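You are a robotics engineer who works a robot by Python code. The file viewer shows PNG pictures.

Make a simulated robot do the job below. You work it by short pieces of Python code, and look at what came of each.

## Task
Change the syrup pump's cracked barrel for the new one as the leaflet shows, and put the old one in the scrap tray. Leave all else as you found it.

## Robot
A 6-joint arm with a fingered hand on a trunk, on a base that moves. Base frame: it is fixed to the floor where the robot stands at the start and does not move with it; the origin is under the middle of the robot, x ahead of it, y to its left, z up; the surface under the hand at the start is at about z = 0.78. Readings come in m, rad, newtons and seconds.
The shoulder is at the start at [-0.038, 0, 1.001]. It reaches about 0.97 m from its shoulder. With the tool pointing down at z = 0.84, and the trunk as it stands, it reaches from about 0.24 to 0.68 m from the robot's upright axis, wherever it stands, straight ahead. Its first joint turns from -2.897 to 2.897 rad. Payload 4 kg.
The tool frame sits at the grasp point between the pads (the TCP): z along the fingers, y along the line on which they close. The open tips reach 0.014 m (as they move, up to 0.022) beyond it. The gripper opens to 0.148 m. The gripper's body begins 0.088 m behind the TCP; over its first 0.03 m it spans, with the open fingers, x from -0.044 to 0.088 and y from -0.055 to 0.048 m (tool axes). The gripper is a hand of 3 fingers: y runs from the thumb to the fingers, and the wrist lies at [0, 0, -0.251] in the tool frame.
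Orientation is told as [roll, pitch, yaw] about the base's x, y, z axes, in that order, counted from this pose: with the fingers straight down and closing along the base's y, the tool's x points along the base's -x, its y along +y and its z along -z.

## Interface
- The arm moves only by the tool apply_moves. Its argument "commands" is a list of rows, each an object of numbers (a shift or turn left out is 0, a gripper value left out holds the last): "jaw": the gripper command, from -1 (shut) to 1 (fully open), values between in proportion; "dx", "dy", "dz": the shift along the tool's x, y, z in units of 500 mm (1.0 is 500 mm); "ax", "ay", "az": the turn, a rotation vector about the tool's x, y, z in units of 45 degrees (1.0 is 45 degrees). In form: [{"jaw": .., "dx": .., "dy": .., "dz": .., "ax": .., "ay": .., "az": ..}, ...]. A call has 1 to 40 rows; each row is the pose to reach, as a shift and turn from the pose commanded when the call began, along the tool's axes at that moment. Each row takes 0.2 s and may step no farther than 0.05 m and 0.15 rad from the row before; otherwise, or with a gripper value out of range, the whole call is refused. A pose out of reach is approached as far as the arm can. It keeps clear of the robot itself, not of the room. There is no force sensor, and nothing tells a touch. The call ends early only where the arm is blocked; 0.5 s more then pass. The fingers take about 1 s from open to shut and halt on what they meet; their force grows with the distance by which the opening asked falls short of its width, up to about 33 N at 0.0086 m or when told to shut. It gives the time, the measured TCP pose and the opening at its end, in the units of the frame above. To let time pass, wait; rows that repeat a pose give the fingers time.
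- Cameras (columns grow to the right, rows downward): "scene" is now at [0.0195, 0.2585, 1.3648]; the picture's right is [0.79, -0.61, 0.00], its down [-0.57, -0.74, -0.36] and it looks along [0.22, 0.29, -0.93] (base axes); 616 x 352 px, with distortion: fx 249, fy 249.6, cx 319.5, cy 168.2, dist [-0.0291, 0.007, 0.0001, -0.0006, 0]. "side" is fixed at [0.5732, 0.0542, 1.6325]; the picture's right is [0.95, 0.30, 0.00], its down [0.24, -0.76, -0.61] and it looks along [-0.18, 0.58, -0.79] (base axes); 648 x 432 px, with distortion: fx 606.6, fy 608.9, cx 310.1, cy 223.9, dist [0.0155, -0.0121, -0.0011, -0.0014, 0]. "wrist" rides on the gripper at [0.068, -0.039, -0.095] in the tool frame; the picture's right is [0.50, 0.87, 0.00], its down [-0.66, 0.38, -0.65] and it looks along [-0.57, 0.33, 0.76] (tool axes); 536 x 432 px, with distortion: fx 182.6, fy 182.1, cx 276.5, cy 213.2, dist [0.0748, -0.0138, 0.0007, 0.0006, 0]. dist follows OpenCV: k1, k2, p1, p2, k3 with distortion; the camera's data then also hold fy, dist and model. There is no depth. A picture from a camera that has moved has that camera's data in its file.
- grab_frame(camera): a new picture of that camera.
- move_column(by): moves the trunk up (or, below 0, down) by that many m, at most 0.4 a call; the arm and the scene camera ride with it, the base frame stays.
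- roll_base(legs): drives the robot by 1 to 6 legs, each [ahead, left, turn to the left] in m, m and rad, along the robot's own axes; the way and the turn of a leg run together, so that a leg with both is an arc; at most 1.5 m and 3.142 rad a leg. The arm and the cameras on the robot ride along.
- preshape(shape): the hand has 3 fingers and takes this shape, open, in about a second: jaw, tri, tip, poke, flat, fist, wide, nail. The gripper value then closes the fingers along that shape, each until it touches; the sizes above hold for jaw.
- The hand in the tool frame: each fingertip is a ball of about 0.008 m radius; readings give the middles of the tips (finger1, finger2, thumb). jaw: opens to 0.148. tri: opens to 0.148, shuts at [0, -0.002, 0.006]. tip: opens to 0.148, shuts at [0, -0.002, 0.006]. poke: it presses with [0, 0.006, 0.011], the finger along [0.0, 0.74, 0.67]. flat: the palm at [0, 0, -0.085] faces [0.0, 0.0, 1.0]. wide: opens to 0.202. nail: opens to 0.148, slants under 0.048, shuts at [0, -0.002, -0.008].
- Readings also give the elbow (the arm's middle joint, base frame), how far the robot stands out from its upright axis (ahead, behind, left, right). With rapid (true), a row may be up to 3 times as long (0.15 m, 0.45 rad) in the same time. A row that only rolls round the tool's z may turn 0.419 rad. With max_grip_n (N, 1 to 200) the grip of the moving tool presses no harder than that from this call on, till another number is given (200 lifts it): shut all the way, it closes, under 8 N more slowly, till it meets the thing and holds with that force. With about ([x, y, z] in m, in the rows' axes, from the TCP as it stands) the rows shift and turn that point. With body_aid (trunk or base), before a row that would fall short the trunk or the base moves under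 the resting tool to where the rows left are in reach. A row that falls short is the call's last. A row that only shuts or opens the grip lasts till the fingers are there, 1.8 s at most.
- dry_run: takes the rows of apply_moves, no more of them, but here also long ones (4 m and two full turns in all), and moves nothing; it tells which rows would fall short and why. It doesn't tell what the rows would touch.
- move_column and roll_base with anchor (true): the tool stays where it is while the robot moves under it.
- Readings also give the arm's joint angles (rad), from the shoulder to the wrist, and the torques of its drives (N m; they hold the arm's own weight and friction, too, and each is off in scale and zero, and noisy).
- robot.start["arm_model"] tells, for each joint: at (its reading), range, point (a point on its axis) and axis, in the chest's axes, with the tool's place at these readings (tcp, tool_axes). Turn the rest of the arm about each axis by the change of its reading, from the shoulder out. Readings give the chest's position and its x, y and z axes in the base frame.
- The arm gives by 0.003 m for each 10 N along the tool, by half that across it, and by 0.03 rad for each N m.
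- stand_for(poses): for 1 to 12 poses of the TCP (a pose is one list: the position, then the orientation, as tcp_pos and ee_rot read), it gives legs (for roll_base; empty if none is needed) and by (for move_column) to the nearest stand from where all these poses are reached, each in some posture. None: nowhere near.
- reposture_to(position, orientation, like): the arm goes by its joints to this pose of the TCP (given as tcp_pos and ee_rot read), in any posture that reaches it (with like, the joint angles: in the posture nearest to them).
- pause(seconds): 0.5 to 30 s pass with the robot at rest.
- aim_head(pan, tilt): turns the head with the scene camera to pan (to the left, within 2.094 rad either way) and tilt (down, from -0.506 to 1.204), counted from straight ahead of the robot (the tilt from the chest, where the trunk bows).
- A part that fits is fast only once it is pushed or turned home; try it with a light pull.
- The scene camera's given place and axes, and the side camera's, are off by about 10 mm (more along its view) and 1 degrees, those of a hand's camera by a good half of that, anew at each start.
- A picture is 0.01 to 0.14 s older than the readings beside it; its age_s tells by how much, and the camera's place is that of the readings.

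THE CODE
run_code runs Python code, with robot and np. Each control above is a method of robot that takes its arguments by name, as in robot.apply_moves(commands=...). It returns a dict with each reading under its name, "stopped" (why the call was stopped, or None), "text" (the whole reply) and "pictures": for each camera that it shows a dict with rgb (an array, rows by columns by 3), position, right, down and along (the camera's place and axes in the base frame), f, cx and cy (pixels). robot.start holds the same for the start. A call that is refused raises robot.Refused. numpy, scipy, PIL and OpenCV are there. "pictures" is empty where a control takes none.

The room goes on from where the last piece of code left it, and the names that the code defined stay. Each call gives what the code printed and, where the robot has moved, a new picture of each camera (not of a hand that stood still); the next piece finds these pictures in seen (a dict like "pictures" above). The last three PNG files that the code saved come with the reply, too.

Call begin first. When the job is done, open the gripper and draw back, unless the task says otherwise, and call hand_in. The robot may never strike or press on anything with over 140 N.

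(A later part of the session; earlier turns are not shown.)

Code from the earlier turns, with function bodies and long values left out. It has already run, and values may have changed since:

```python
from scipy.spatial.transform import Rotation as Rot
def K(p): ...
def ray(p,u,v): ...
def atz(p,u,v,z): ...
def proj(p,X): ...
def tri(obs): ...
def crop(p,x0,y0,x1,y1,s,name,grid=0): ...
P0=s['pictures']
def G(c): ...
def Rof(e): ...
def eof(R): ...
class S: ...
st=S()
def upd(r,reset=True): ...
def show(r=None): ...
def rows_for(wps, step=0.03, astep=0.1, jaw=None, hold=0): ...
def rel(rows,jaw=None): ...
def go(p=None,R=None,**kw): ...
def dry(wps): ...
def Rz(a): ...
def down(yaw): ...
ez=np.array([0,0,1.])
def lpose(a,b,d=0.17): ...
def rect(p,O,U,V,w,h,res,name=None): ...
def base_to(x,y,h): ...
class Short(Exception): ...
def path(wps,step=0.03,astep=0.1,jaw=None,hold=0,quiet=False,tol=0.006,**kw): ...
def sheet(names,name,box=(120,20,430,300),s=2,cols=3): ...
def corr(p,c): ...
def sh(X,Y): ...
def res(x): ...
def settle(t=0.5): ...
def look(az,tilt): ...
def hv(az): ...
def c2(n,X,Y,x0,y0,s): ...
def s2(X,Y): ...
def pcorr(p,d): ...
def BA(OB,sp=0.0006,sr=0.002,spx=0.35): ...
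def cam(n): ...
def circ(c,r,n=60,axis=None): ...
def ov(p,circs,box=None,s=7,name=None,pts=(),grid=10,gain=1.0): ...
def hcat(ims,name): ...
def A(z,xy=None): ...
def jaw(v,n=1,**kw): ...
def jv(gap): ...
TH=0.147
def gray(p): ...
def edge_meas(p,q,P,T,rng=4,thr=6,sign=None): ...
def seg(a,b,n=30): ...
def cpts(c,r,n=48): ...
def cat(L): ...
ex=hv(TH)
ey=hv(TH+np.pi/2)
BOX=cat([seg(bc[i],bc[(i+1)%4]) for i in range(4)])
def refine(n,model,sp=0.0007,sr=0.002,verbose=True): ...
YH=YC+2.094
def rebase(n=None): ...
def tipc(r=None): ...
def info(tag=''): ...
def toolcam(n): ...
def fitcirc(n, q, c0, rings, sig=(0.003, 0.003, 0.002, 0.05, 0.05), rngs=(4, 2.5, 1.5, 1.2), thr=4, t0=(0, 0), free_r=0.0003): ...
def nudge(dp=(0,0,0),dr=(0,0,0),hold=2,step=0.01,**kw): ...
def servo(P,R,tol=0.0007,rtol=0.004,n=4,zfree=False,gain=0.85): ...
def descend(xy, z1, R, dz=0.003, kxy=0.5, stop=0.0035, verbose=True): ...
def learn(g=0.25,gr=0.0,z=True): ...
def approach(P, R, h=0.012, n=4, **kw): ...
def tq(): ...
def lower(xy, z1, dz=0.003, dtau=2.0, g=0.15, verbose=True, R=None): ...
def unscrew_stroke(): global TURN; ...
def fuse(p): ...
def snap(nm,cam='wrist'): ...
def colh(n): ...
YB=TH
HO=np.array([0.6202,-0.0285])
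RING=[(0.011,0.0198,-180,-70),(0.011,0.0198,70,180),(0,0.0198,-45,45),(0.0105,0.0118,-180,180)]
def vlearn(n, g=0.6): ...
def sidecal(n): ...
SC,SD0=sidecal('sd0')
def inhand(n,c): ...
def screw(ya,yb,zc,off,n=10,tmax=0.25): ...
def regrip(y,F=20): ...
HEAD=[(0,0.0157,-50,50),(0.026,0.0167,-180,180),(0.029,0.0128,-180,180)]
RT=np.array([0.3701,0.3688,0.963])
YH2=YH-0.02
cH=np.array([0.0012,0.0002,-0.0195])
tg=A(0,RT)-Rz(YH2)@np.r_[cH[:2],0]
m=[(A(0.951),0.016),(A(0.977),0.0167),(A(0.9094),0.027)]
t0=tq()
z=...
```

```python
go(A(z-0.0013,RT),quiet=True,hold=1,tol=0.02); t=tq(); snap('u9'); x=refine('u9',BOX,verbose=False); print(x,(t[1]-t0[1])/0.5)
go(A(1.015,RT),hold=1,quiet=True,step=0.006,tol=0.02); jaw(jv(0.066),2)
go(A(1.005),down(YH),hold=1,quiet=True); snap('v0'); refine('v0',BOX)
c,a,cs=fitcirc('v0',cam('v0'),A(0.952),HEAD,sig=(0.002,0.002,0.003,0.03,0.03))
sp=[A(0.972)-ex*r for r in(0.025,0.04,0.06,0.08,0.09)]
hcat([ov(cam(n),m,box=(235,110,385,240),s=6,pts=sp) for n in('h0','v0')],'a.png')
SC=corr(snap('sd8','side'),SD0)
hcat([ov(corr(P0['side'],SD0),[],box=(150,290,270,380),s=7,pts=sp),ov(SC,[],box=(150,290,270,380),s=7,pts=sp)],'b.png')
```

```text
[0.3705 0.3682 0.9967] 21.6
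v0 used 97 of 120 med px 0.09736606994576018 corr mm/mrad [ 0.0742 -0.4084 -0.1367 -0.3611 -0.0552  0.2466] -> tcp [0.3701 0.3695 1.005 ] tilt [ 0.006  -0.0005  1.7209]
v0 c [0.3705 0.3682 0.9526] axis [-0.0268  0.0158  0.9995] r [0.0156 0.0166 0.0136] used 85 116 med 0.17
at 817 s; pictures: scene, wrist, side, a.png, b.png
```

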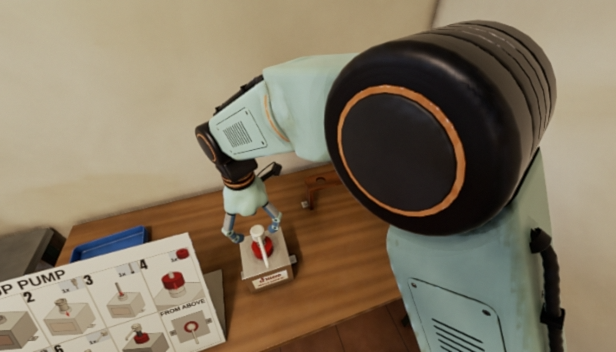

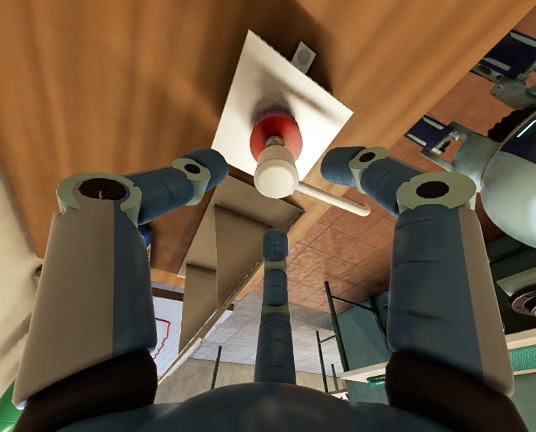

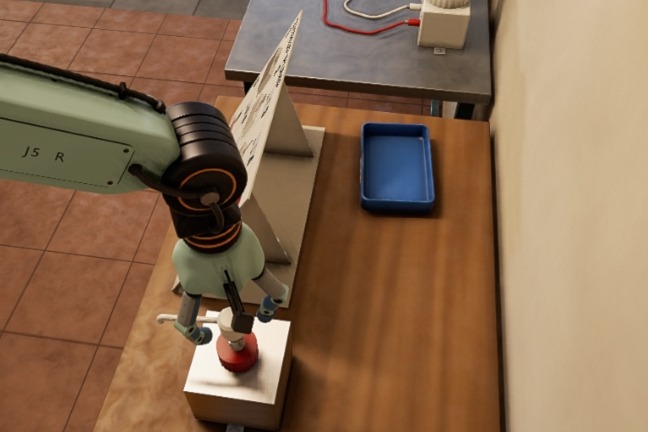

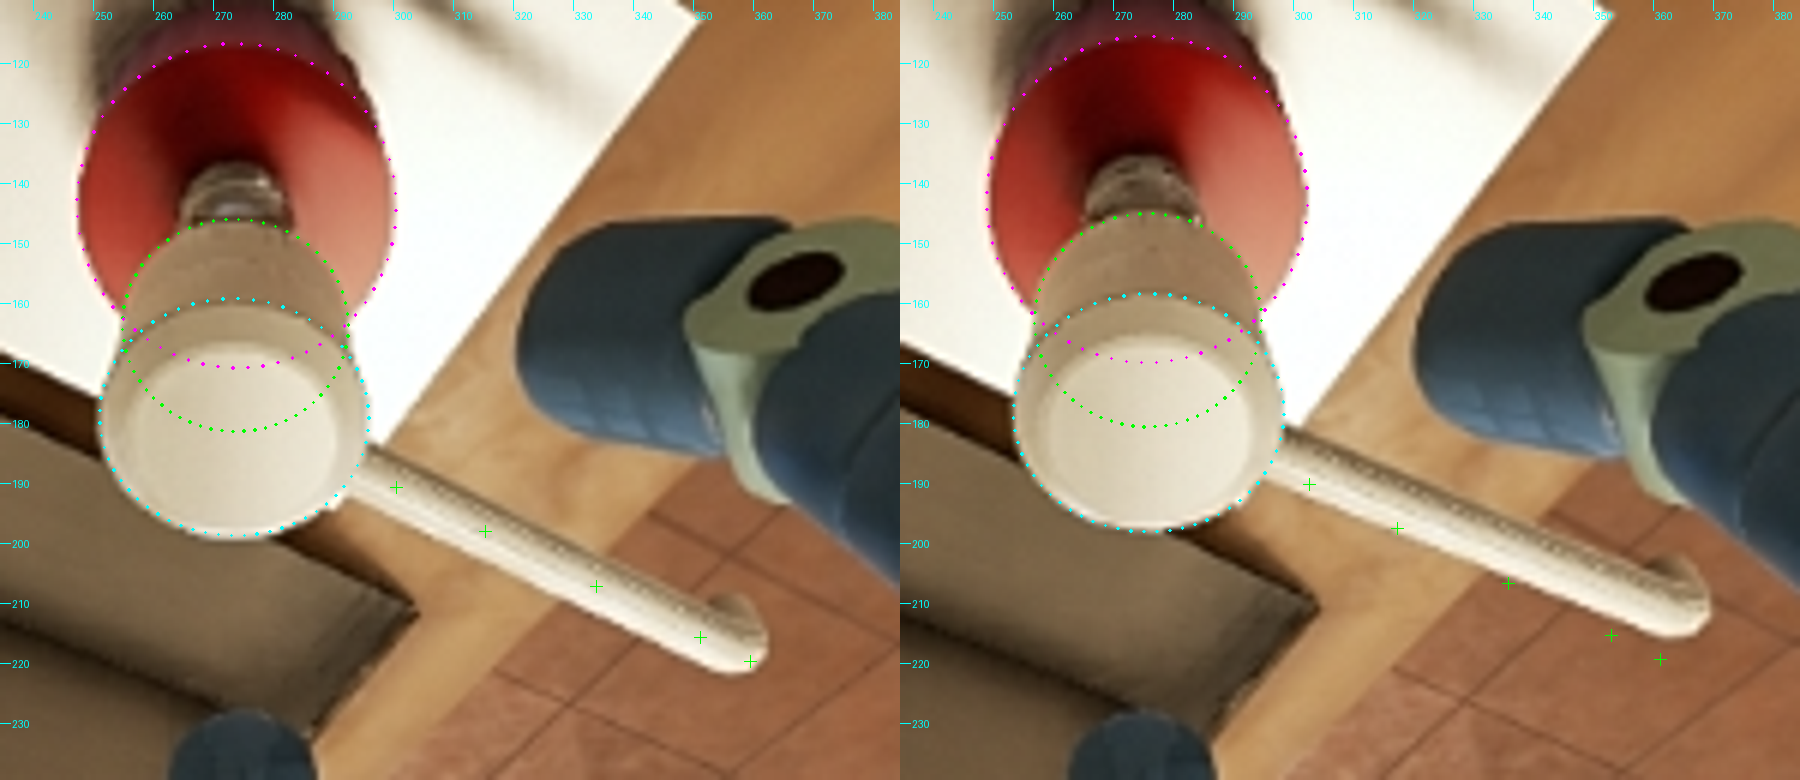

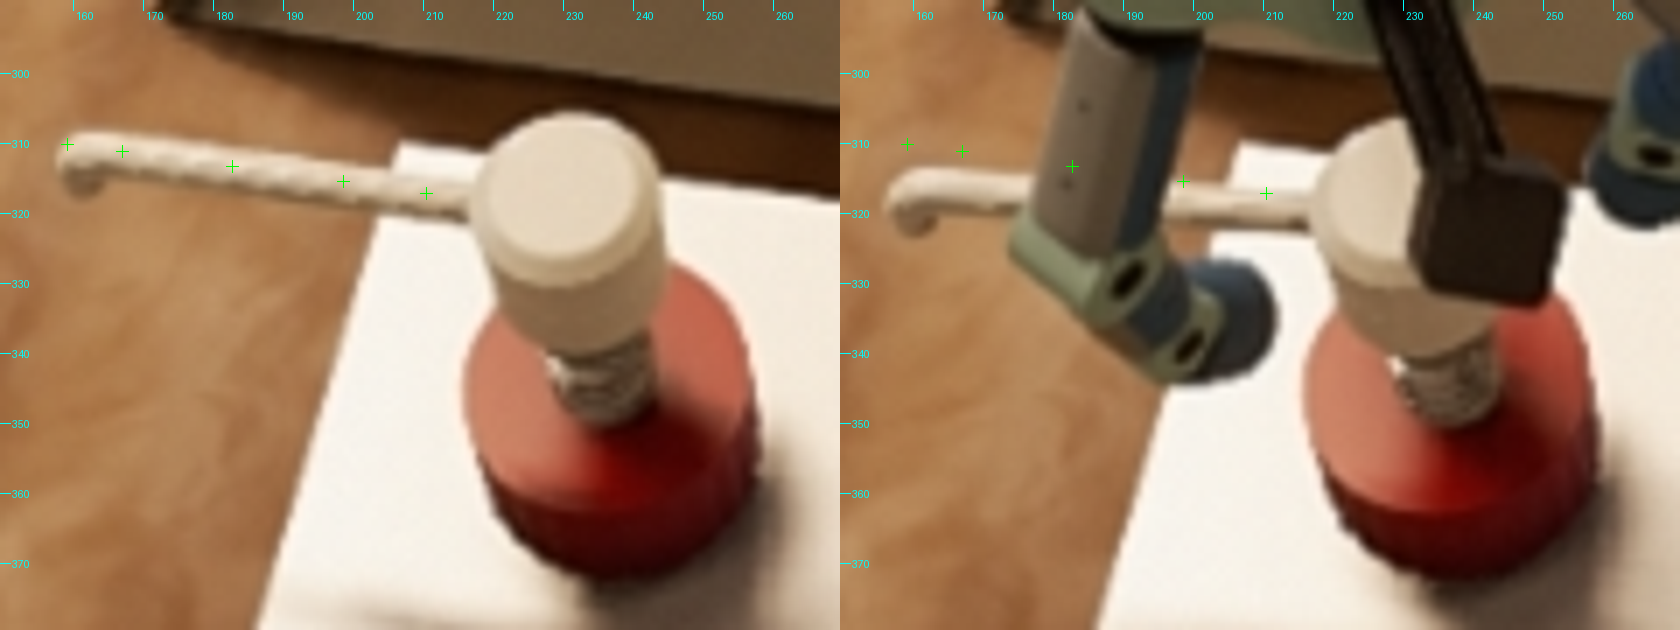

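```python
def spout(n,uv):
    X=atz(cam(n),*uv,0.972)-A(0.972); return np.arctan2(X[1],X[0])%(2*np.pi)-np.pi-TH
print(spout('h0',(345,212)),spout('v0',(350,206.5)))
jaw(jv(0.052),2)
Y1=YH+0.06
go(A(0.99,RT),down(Y1),hold=1,quiet=True); vlearn('t',0.4)
go(A(0.971,RT),hold=1,quiet=True,step=0.008); vlearn('t',0.4)
jaw(jv(0.042),2); jaw(-1,3,max_grip_n=10); info('grip')
go(R=down(Y1-0.078),hold=2,quiet=True); info('turned')
jaw(jv(0.04),2); jaw(jv(0.066),2)
go(A(1.005),hold=1,quiet=True,step=0.01); go(R=down(YH),hold=1,quiet=True); snap('v1'); refine('v1',BOX)
c,a,cs=fitcirc('v1',cam('v1'),A(0.952),HEAD,sig=(0.002,0.002,0.003,0.005,0.005))
SC=corr(snap('sd8','side'),SD0)
hcat([ov(cam('v1'),m,box=(235,110,385,240),s=6,pts=sp),ov(SC,[],box=(150,290,270,380),s=7,pts=sp)],'a.png')
```

```text
0.007417764625080175 0.0884792495498983
  box says off mm [-0.3 -0.9  0.6]
  box says off mm [ 0.9 -0.8  1.5]
grip tcp [0.3698 0.3687 0.9721] err mm [-0.6  0.2  0.5] rerr [2. 5. 3.] gap 0.0282 tipc [-0.2  1.2] 13.2 [5.9 5.6 6. ] tau [-0.97, -25.32, -5.24, -0.06, -0.09, 0.0]
turned tcp [0.3699 0.3687 0.9718] err mm [-0.5  0.2  0.2] rerr [ 0.  4. -1.] gap 0.0282 tipc [-0.2  1.2] 13.2 [5.9 5.6 6. ] tau [-0.89, -25.19, -5.38, -0.07, -0.02, -0.06]
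v1 used 95 of 120 med px 0.09151351285345688 corr mm/mrad [-0.6615 -0.4631 -0.7278 -0.4159  0.4127  0.7545] -> tcp [0.369  0.3696 1.0036] tilt [ 0.0027 -0.0018  1.7165]
v1 c [0.3706 0.3688 0.9526] axis [0.0022 0.0074 1.    ] r [0.0159 0.0164 0.0128] used 93 116 med 0.19
at 827 s; pictures: scene, wrist, side, a.png
```

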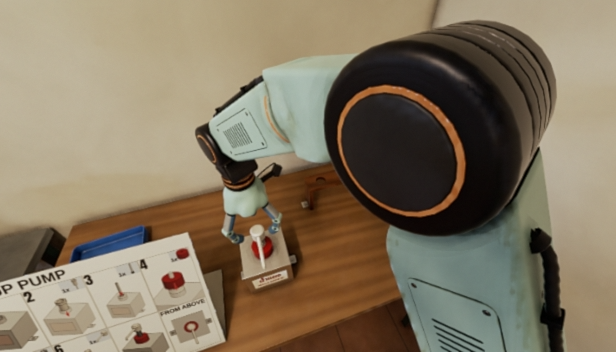

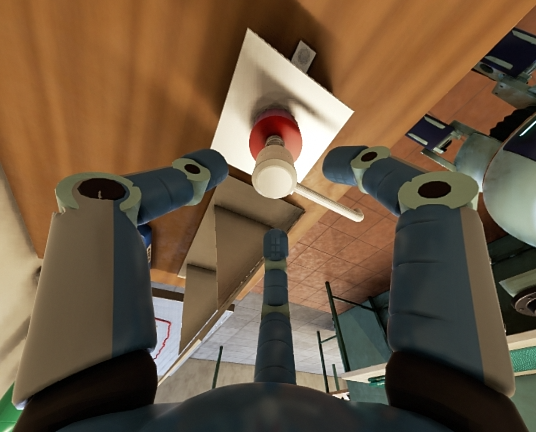

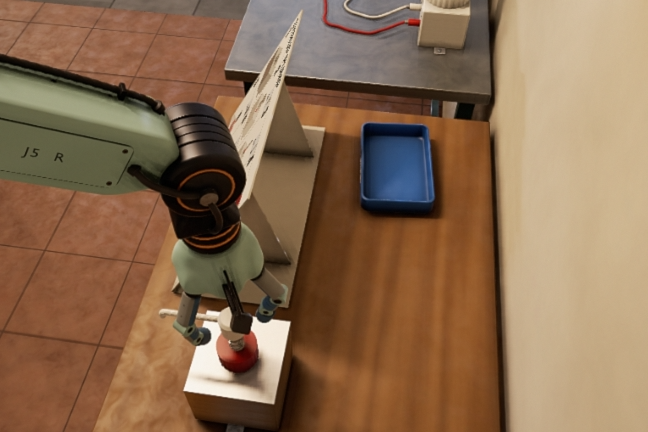

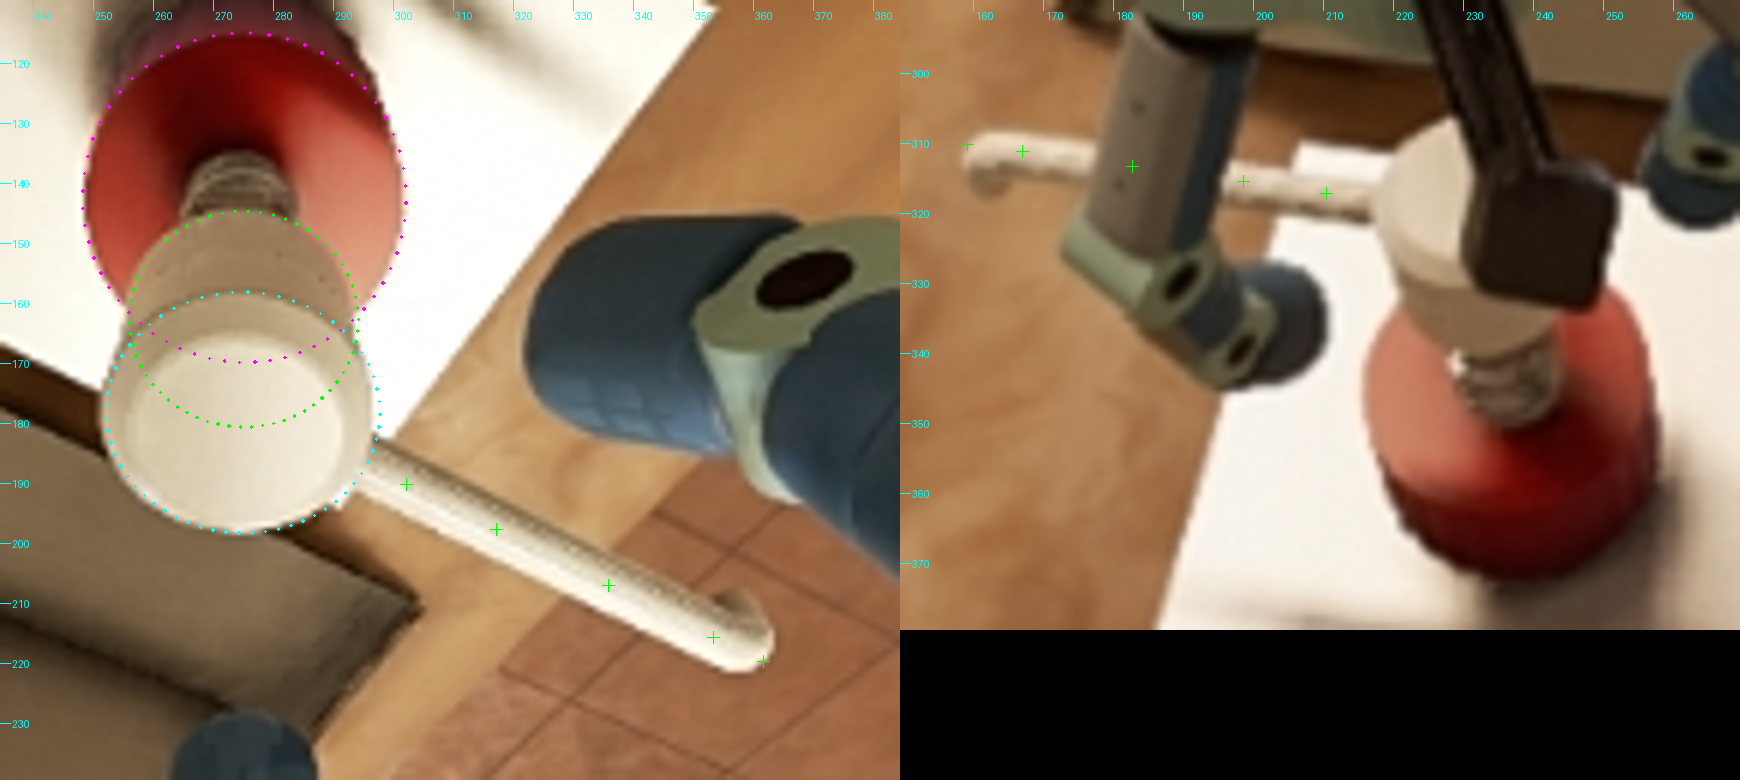

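```python
go(A(1.05),quiet=True); go([0.46,0.22,1.05],down(0.6),quiet=True); go(A(1.0,HO),down(YB),quiet=True); learn(0.3,0.3)
SC=corr(snap('sd9','side'),SD0); HC=snap('hd','scene')
crop(SC,340,105,455,230,7,'a.png',10); crop(HC,55,215,175,275,9,'b.png',10)
def uvz(X): X=np.array(X); return np.array([X@ex,X@ey,X[2]])
def xyz(u,v,z): return ex*u+ey*v+ez*z
for nm,uv in dict(ltop_near=(250,198),ltop_far=(302,10)).items(): print(nm,uvz(atz(SC,*uv,1.035)))
for nm,uv in dict(lb_near=(172,291),stand_back=(288,307),stand_far=(325,127),tb=(489,122),tb2=(500,430),edge=(93,430)).items(): print(nm,uvz(atz(SC,*uv,0.779)))
print('rim',[uvz(atz(SC,*uv,0.815)) for uv in[(363,123),(427,125),(434,201),(362,199)]])
print('floor',[uvz(atz(SC,*uv,0.781)) for uv in[(366,136),(424,138)]], [uvz(atz(SC,*uv,0.779)) for uv in[(364,211),(431,213)]])
AM=robot.start['arm_model']
def fk(q,cpos,cax):
    pts=[np.array(p,float) for p in AM['point']]+[np.array(AM['tcp'])]; axs=[np.array(a,float) for a in AM['axis']]; Rt=np.array(AM['tool_axes']).T
    for i in range(7):
        if np.linalg.norm(axs[i])<0.5: continue
        Rr=Rot.from_rotvec(axs[i]/np.linalg.norm(axs[i])*(q[i]-AM['at'][i])).as_matrix()
        for j in range(i+1,8): pts[j]=pts[i]+Rr@(pts[j]-pts[i])
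        for j in range(i+1,7): axs[j]=Rr@axs[j]
        Rt=Rr@Rt
    C=np.array(cax).T
    return np.array([np.array(cpos)+C@p for p in pts]),C@Rt
pts,Rt=fk(st.r['joint angles'],st.r['chest position'],st.r['chest axes']); print(pts,st.p,st.r['elbow']); print(Rt-st.R)
```

```text
ltop_near [0.4184 0.4527 1.035 ]
ltop_far [0.4164 0.8735 1.035 ]
lb_near [0.2658 0.4497 0.779 ]
stand_back [0.4584 0.4484 0.779 ]
stand_far [0.4588 0.8685 0.779 ]
tb [0.7855 0.9305 0.779 ]
tb2 [0.7858 0.2996 0.779 ]
edge [0.2232 0.2141 0.779 ]
rim [array([0.5354, 0.8519, 0.815 ]), array([0.6583, 0.864 , 0.815 ]), array([0.6777, 0.6735, 0.815 ]), array([0.5533, 0.6598, 0.815 ])]
floor [array([0.5433, 0.8526, 0.781 ]), array([0.6573, 0.8634, 0.781 ])] [array([0.5587, 0.663 , 0.779 ]), array([0.6777, 0.6759, 0.779 ])]
[[-0.0757  0.0907  0.9331]
 [-0.0502  0.0945  1.0986]
 [ 0.0429  0.0795  1.1596]
 [ 0.28    0.0387  1.2701]
 [ 0.3935  0.0173  1.2887]
 [ 0.6203 -0.0296  1.2486]
 [ 0.6198 -0.0293  1.1786]
 [ 0.6186 -0.0286  0.9978]] [ 0.6184 -0.0267  0.9991] [0.2814, 0.0415, 1.2702]
[[ 0.0003 -0.0019 -0.0006]
 [-0.002  -0.0003  0.001 ]
 [ 0.0004  0.0011 -0.0001]]
at 833 s; pictures: scene, wrist, side, a.png, b.png
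```

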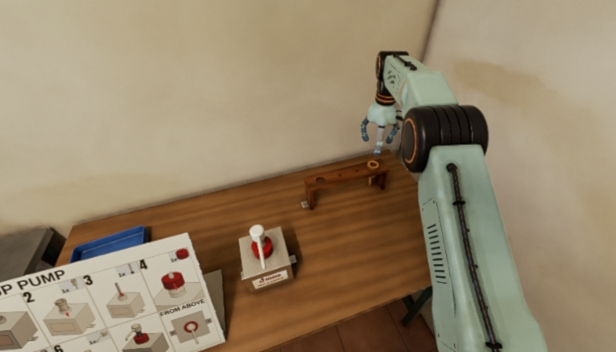

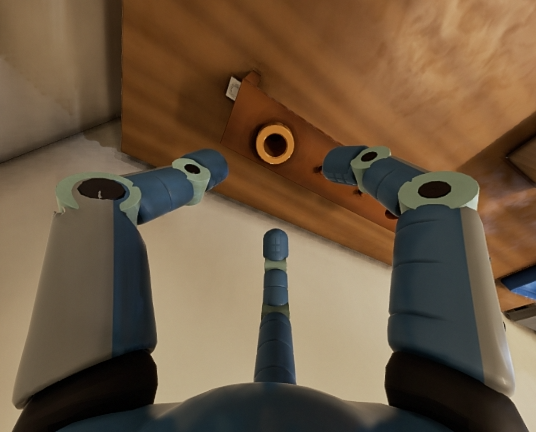

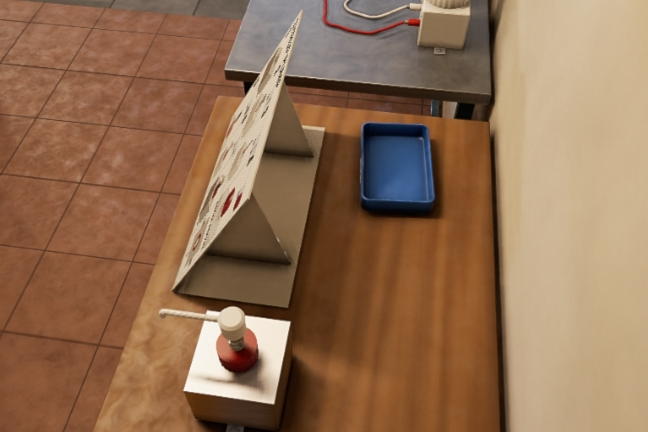

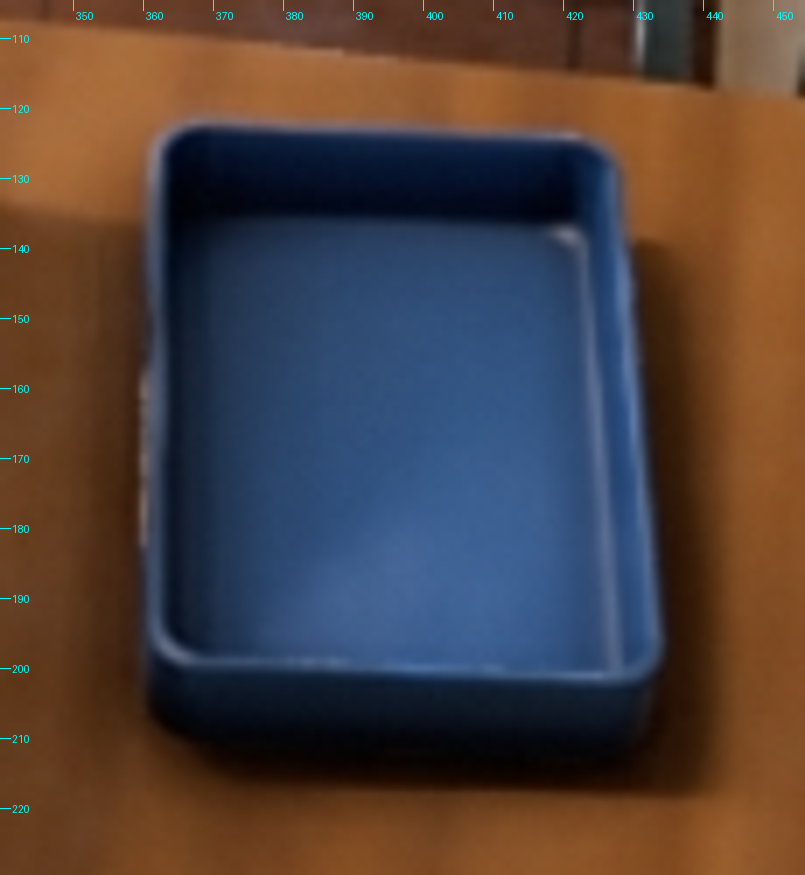

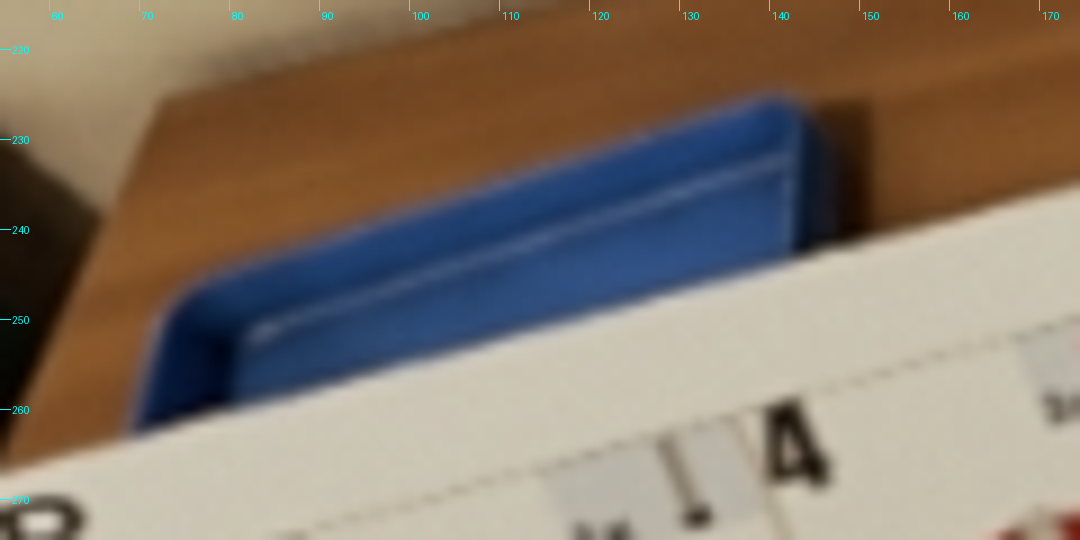

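```python
import inspect
info()
print(st.p, st.r['text'][:1500])
a=snap('s100','side'); b=snap('w100','wrist'); c=snap('c100','scene')
```

```text
tcp [ 0.6184 -0.0267  0.9991] err mm [-1.3  1.3 -0.6] rerr [ 2.  5. -1.] gap 0.0658 tipc [0.2 0.4] 33.1 [5.8 6.6 5.5] tau [0.58, -36.44, -6.32, -0.13, 0.01, 0.02]
[ 0.6184 -0.0267  0.9991] time: 833.4
tcp_pos: [0.6184, -0.0267, 0.9991]
ee_rot: [0.004, 0.006, 0.146]
finger_gap: 0.0658
shape: tri
fingertips: [[0.0356, 0.0212, 0.0058], [-0.0355, 0.0208, 0.0066], [-0.0003, -0.0407, 0.0055]]
joint angles: [0.349, 0.85, 0.0, 0.747, 0.056, 1.407, -1.923]
joint torques: [0.58, -36.44, 0.05, -6.32, -0.13, 0.01, 0.02]
elbow: [0.2814, 0.0415, 1.2702]
joints allow a turn about the tool's z of: [4.887, -1.047]
trunk travel left (down, up): [-0.25, 0.067]
robot x, y, heading: [-0.0181, 0.1003, 0.151]
stands out: [0.682, 0.293, 0.357, 0.299]
chest position: [-0.0795, 0.0901, 1.1032]
chest axes: [[0.9769, 0.1481, -0.1541], [-0.1498, 0.9887, 0.0001], [0.1524, 0.023, 0.9881]]
head pan, tilt: [-0.353, 0.75]
at 833 s; pictures: none, as the robot has not moved
```

```python
import os,glob
print(os.getcwd(), sorted(glob.glob('*100*')), type(a))
from PIL import Image
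for n,cm in (('side','side'),('wrist','wrist'),('scene','scene')):
    r=robot.grab_frame(camera=cm)
    im=Image.fromarray(r['pictures'][cm]['rgb']); im=im.resize((im.width*2,im.height*2),Image.LANCZOS); im.save(f'v_{n}.png')
print(HO,YB)
```

```text
/workdir/runs/start0 [] <class 'dict'>
[ 0.6202 -0.0285] 0.147
at 833 s; pictures: v_side.png, v_wrist.png, v_scene.png
```

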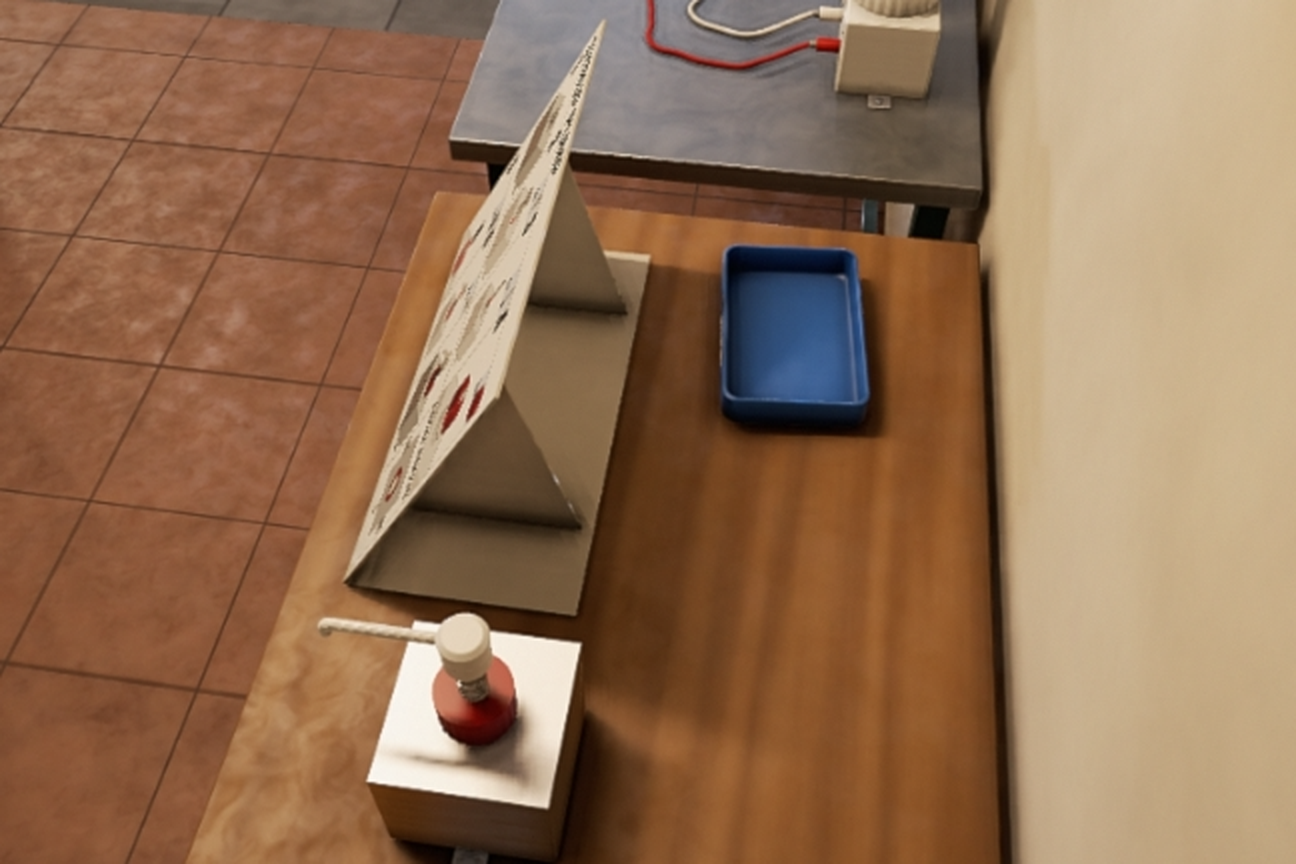

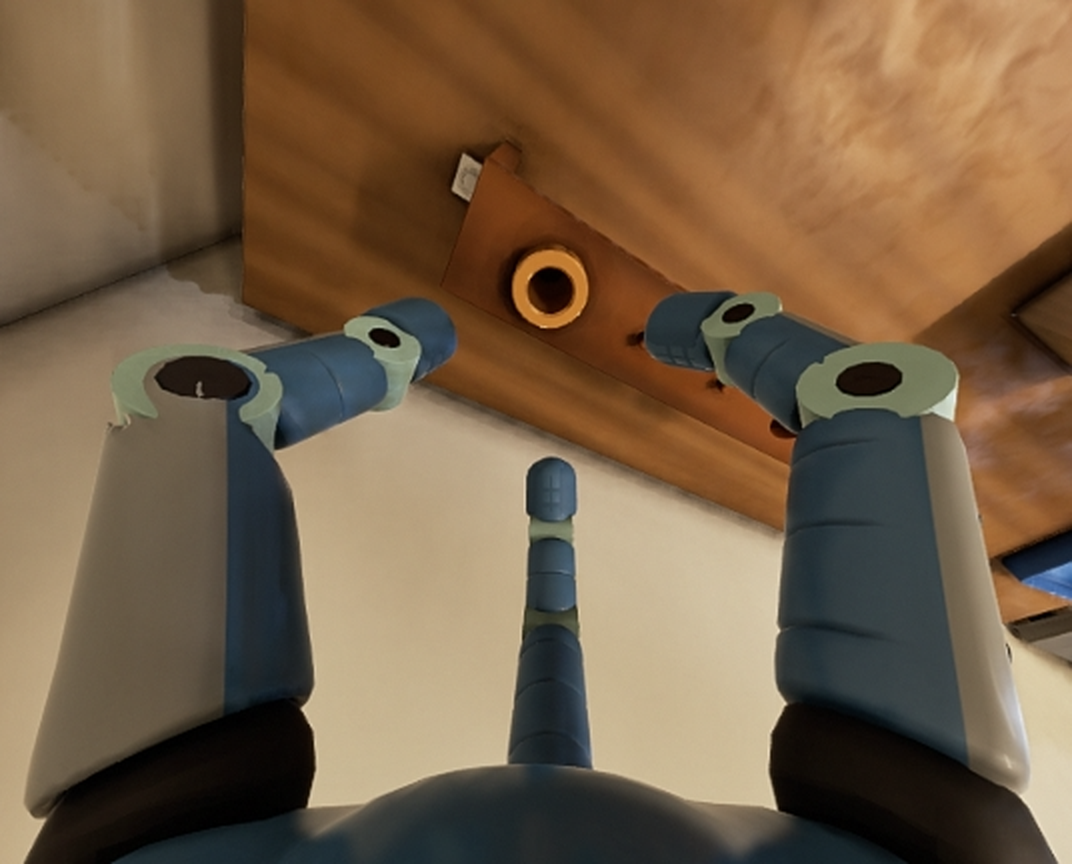

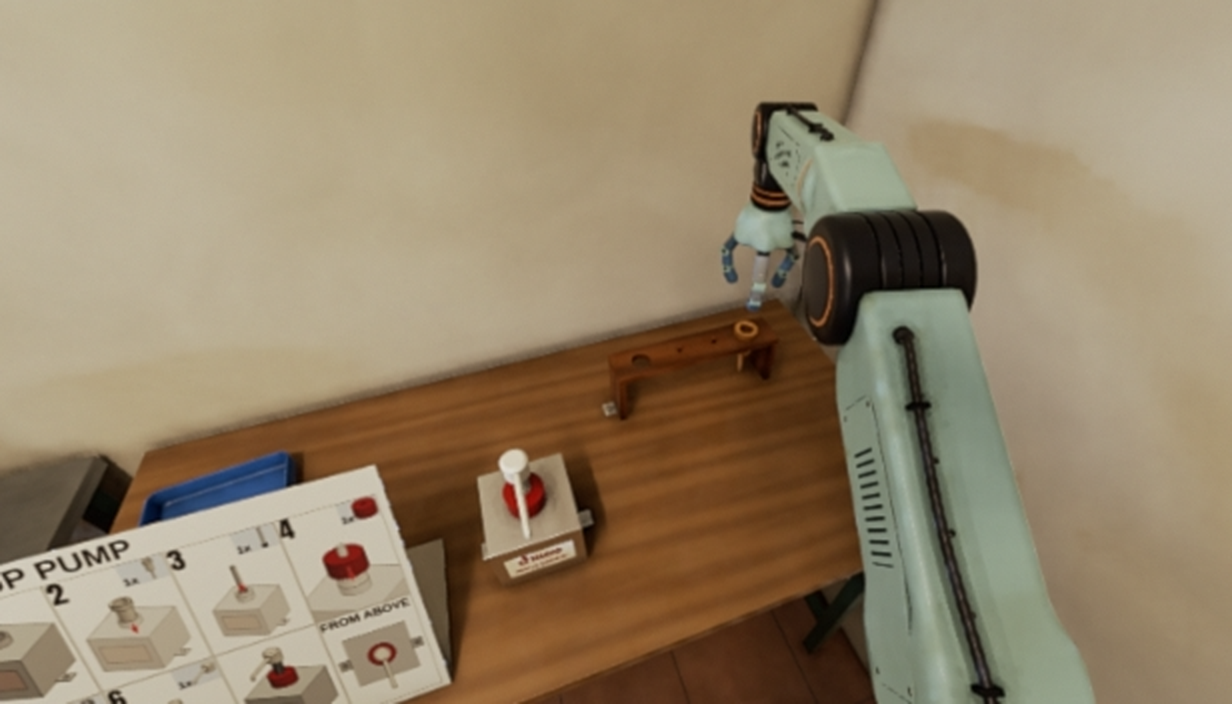

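```python
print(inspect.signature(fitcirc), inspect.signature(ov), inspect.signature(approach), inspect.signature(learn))
print(RING if len(str(RING))<600 else str(RING)[:600])
go(A(0.945,HO),down(YB),step=0.012,hold=2)
info()
snap('o1')
print(fitcirc.__doc__)
import dis
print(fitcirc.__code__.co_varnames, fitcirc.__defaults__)
```

```text
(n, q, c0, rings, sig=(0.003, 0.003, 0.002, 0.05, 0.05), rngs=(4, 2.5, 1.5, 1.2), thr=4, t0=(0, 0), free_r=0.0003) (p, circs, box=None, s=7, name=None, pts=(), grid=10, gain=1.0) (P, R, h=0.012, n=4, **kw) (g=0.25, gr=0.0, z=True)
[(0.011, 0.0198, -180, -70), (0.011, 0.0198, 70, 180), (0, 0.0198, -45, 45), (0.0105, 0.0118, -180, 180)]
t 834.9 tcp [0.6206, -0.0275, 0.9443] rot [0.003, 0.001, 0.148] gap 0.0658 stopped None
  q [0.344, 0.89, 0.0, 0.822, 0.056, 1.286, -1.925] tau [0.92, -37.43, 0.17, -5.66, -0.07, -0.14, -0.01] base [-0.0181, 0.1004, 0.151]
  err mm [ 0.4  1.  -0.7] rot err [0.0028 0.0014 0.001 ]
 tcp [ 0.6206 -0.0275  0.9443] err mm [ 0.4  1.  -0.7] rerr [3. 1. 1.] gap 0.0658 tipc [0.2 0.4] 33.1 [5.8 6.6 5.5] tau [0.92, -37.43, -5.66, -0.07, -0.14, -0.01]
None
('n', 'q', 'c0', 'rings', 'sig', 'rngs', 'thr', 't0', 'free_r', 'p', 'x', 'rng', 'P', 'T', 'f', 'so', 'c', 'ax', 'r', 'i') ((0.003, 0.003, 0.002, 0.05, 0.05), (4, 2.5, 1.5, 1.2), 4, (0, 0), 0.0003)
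at 835 s; pictures: scene, wrist, side
```

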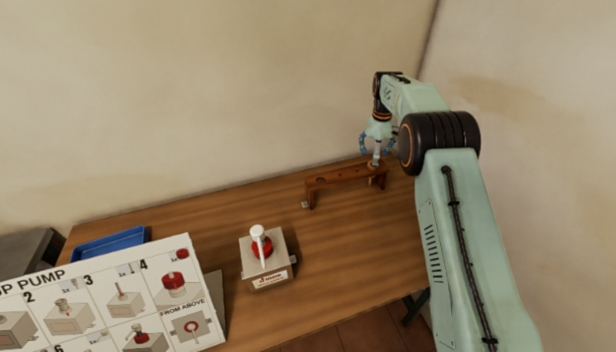

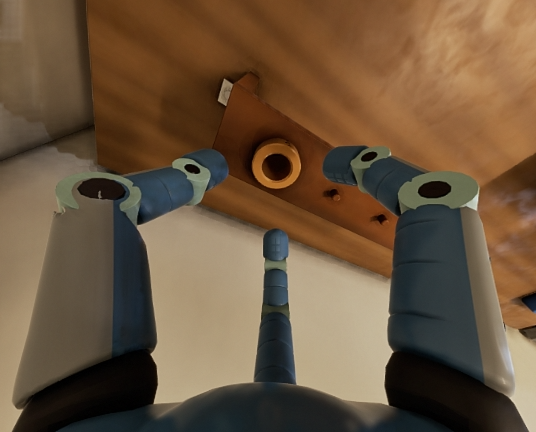

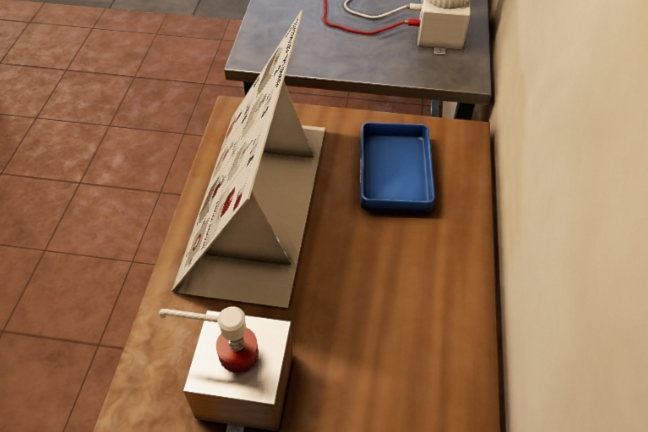

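```python
res=fitcirc('o1',cam('o1'),A(0.887,HO),RING)
print(res)
```

```text
o1 c [ 0.6202 -0.0275  0.8872] axis [0.003  0.0041 1.    ] r [0.0199 0.0198 0.0197 0.0119] used 89 93 med 0.08
(array([ 0.6202, -0.0275,  0.8872]), array([0.003 , 0.0041, 1.    ]), [(array([ 0.6202, -0.0275,  0.8982]), np.float64(0.019873126472780427), 60, array([0.003 , 0.0041, 1.    ])), (array([ 0.6202, -0.0275,  0.8982]), np.float64(0.019785598678057615), 60, array([0.003 , 0.0041, 1.    ])), (array([ 0.6202, -0.0275,  0.8872]), np.float64(0.019726070433724395), 60, array([0.003 , 0.0041, 1.    ])), (array([ 0.6202, -0.0275,  0.8977]), np.float64(0.011866466547128215), 60, array([0.003 , 0.0041, 1.    ]))])
at 835 s; pictures: none, as the robot has not moved
```

```python
HO=np.array([0.6202,-0.0277])
jaw(jv(0.052),2); info()
go(A(0.915,HO),down(YB),step=0.008,hold=2,quiet=True); learn(0.5); go(A(0.915,HO),down(YB),hold=2,quiet=True); info()
ok=lower(HO,0.899,dz=0.0015,dtau=1.6); print(ok); info()
snap('o2')
```

```text
tcp [ 0.6205 -0.0274  0.9444] err mm [ 0.3  1.1 -0.6] rerr [3. 3. 1.] gap 0.0505 tipc [-0.1 -0.6] 22.9 [4.8 5.1 5.2] tau [0.89, -36.68, -6.16, -0.06, -0.03, -0.01]
 tcp [ 0.6212 -0.0277  0.9133] err mm [ 1.   0.  -1.7] rerr [3. 3. 1.] gap 0.0513 tipc [-0.  -0.6] 25.6 [6.1 5.8 5.9] tau [0.93, -36.9, -5.86, -0.07, 0.0, 0.01]
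  z 0.9129 off [ 0.4  1.7 -0.6] tipz [6.1 5.8 5.9] tau [  0.9  -37.6   -5.75  -0.04  -0.08]
  z 0.9127 off [1.7 0.4 0.7] tipz [6.1 5.8 5.9] tau [  1.03 -37.24  -5.69  -0.06  -0.09]
  z 0.9112 off [ 0.3 -1.1  0.7] tipz [6.1 5.8 5.9] tau [  0.92 -36.74  -5.68  -0.09  -0.06]
  z 0.9101 off [-0.8 -0.8  1.1] tipz [6.1 5.8 5.9] tau [  1.06 -37.46  -5.99  -0.06  -0.03]
  z 0.9071 off [ 0.2 -0.1 -0.4] tipz [6.1 5.8 5.9] tau [  0.94 -37.54  -5.77  -0.07  -0.1 ]
  z 0.9057 off [ 0.9 -0.5 -0.3] tipz [6.1 5.8 5.9] tau [  0.93 -36.82  -5.67  -0.05  -0.09]
  z 0.9039 off [ 0.8  0.4 -0.6] tipz [6.1 5.8 5.9] tau [  1.08 -36.75  -5.59  -0.08  -0.11]
  z 0.9036 off [-0.4 -0.2  0.6] tipz [6.1 5.8 5.9] tau [  1.02 -36.74  -5.53  -0.05  -0.04]
  z 0.9035 off [-0.3 -0.3  2. ] tipz [6.1 5.4 5.9] tau [  0.92 -32.    -4.56   0.08   0.04]
  contact
False
 tcp [ 0.6199 -0.028   0.9035] err mm [-0.3 -0.3  2. ] rerr [3. 1. 1.] gap 0.0517 tipc [-0.4 -0.4] 25.8 [6.1 5.4 5.9] tau [0.92, -32.0, -4.56, 0.08, 0.04, -0.04]
at 843 s; pictures: scene, wrist, side
```

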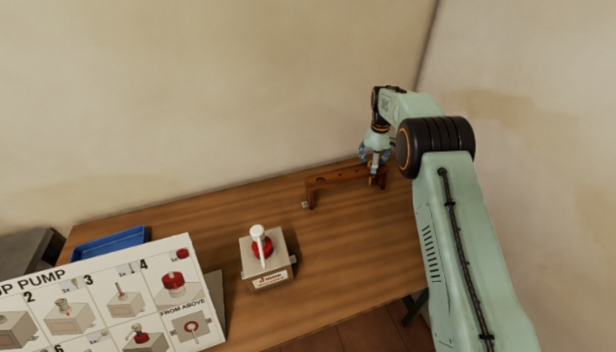

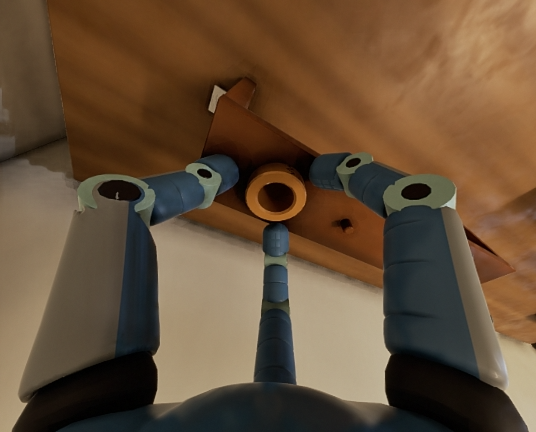

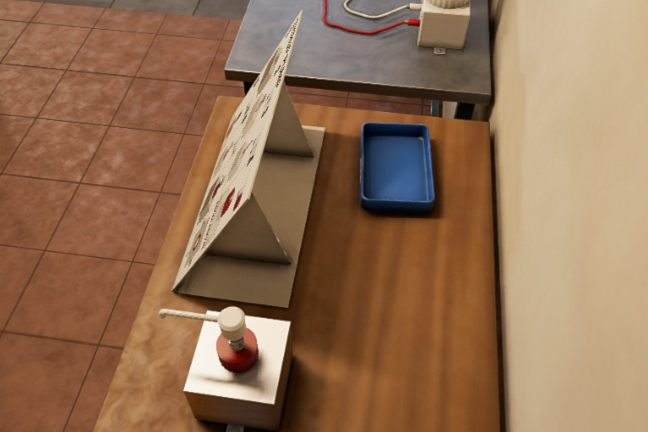

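```python
jaw(jv(0.044),2); info()
jaw(-1,3,max_grip_n=14); info()
snap('o3')
for z in (0.904,0.908,0.915):
    go(A(z,HO),down(YB),step=0.003,hold=1,quiet=True); info()
snap('o4')
print(inhand('o4',fitcirc('o4',cam('o4'),A(st.p[2]-0.016,HO),RING)[0]))
```

```text
tcp [ 0.6199 -0.0286  0.9033] err mm [-0.3 -0.9  1.8] rerr [3. 1. 1.] gap 0.0435 tipc [-0.4 -0.6] 18.8 [5.2 5.4 5.6] tau [0.85, -34.01, -4.83, 0.0, -0.18, -0.01]
 tcp [ 0.6199 -0.0291  0.903 ] err mm [-0.3 -1.4  1.5] rerr [-1.  1.  3.] gap 0.0412 tipc [-0.4 -2.3] 16.9 [3.8 4.3 5.2] tau [0.27, -34.5, -4.77, 0.22, 0.07, 0.01]
 tcp [ 0.6198 -0.0288  0.9037] err mm [-0.4 -1.1 -0.3] rerr [2. 3. 3.] gap 0.0412 tipc [-0.4 -2.3] 16.9 [3.8 4.3 5.2] tau [1.41, -36.79, -6.23, 0.01, 0.05, -0.06]
 tcp [ 0.6194 -0.0284  0.9072] err mm [-0.8 -0.7 -0.8] rerr [2. 3. 3.] gap 0.0412 tipc [-0.4 -2.3] 16.9 [3.8 4.3 5.2] tau [1.09, -37.0, -6.21, -0.06, 0.02, 0.0]
 tcp [ 0.6205 -0.0292  0.9123] err mm [ 0.3 -1.5 -2.7] rerr [2. 2. 3.] gap 0.0412 tipc [-0.4 -2.3] 16.9 [3.8 4.3 5.2] tau [1.09, -37.35, -6.24, -0.06, 0.03, 0.01]
o4 c [ 0.6221 -0.0296  0.8978] axis [ 0.0011 -0.0161  0.9999] r [0.0199 0.0196 0.0199 0.0119] used 88 93 med 0.12
[1.2428 0.0332 1.8092]
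at 847 s; pictures: scene, wrist, side
```

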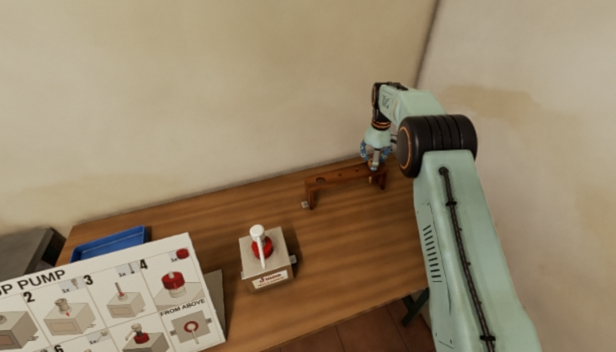

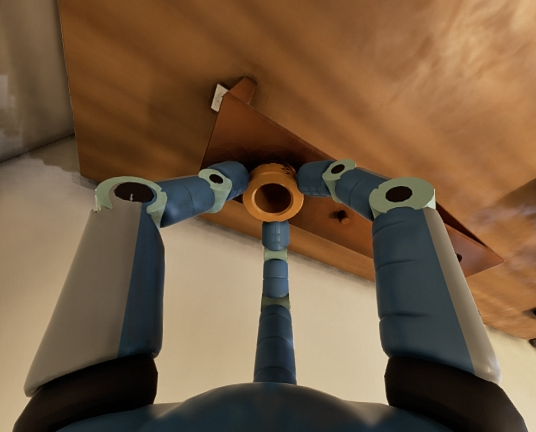

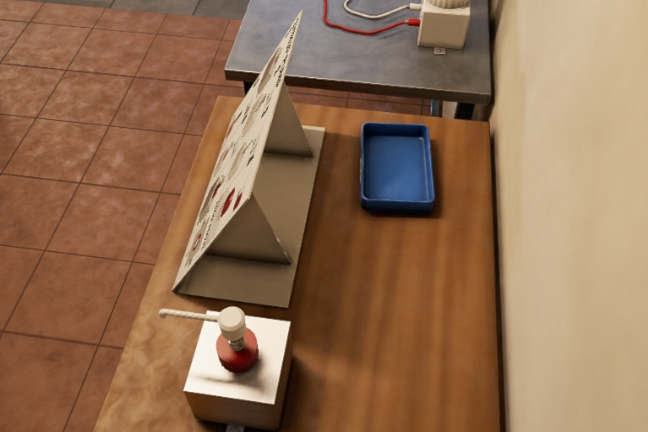

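```python
for z in (0.93,0.95,0.975,1.0,1.025,1.05):
    go(A(z,HO),down(YB),step=0.005,hold=1,quiet=True); info()
snap('o5')
r5=fitcirc('o5',cam('o5'),A(st.p[2]-0.015,HO),RING)
print(st.R.T@(r5[0]-st.p), st.R.T@r5[1])
p=snap('sc5','scene')
crop(p,330,100,430,210,8,'a.png') if False else None
im=Image.fromarray(p['rgb']).crop((320,70,440,210)).resize((840,980),Image.LANCZOS); im.save('a.png')
```

```text
tcp [ 0.6208 -0.0276  0.9284] err mm [ 0.6  0.1 -1.6] rerr [2. 2. 3.] gap 0.0412 tipc [-0.4 -2.3] 16.9 [3.8 4.3 5.2] tau [1.12, -36.31, -6.36, -0.07, 0.03, 0.0]
 tcp [ 0.6203 -0.0278  0.949 ] err mm [ 0.1 -0.1 -1. ] rerr [2. 2. 3.] gap 0.0412 tipc [-0.4 -2.3] 16.9 [3.8 4.3 5.2] tau [1.02, -36.24, -6.26, -0.12, 0.04, 0.01]
 tcp [ 0.6205 -0.0283  0.975 ] err mm [ 0.3 -0.6  0. ] rerr [2. 2. 3.] gap 0.0412 tipc [-0.9 -0.9] 16.6 [3.8 3.5 4.6] tau [1.07, -36.29, -6.39, -0.05, 0.05, 0.0]
 tcp [ 0.62   -0.028   0.9991] err mm [-0.2 -0.3 -0.9] rerr [2. 2. 3.] gap 0.0412 tipc [-0.9 -0.9] 16.6 [3.8 3.5 4.6] tau [0.97, -35.9, -6.35, -0.07, 0.06, -0.03]
 tcp [ 0.6205 -0.0284  1.0242] err mm [ 0.3 -0.7 -0.8] rerr [2. 2. 3.] gap 0.041 tipc [-0.5 -1.1] 16.4 [3.8 3.3 4.6] tau [0.95, -35.76, -6.31, -0.05, 0.05, 0.02]
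 tcp [ 0.6195 -0.0283  1.0494] err mm [-0.7 -0.6 -0.6] rerr [2. 2. 3.] gap 0.041 tipc [-0.5 -1.1] 16.4 [3.8 3.3 4.6] tau [1.13, -35.83, -6.23, -0.08, 0.03, -0.01]
o5 c [ 0.6199 -0.0304  1.0354] axis [ 0.0163 -0.0016  0.9999] r [0.0198 0.0199 0.0198 0.0119] used 80 93 med 0.1
[-0.0001 -0.0022  0.0139] [-0.0139 -0.002  -0.9999]
at 855 s; pictures: scene, wrist, side, a.png
```

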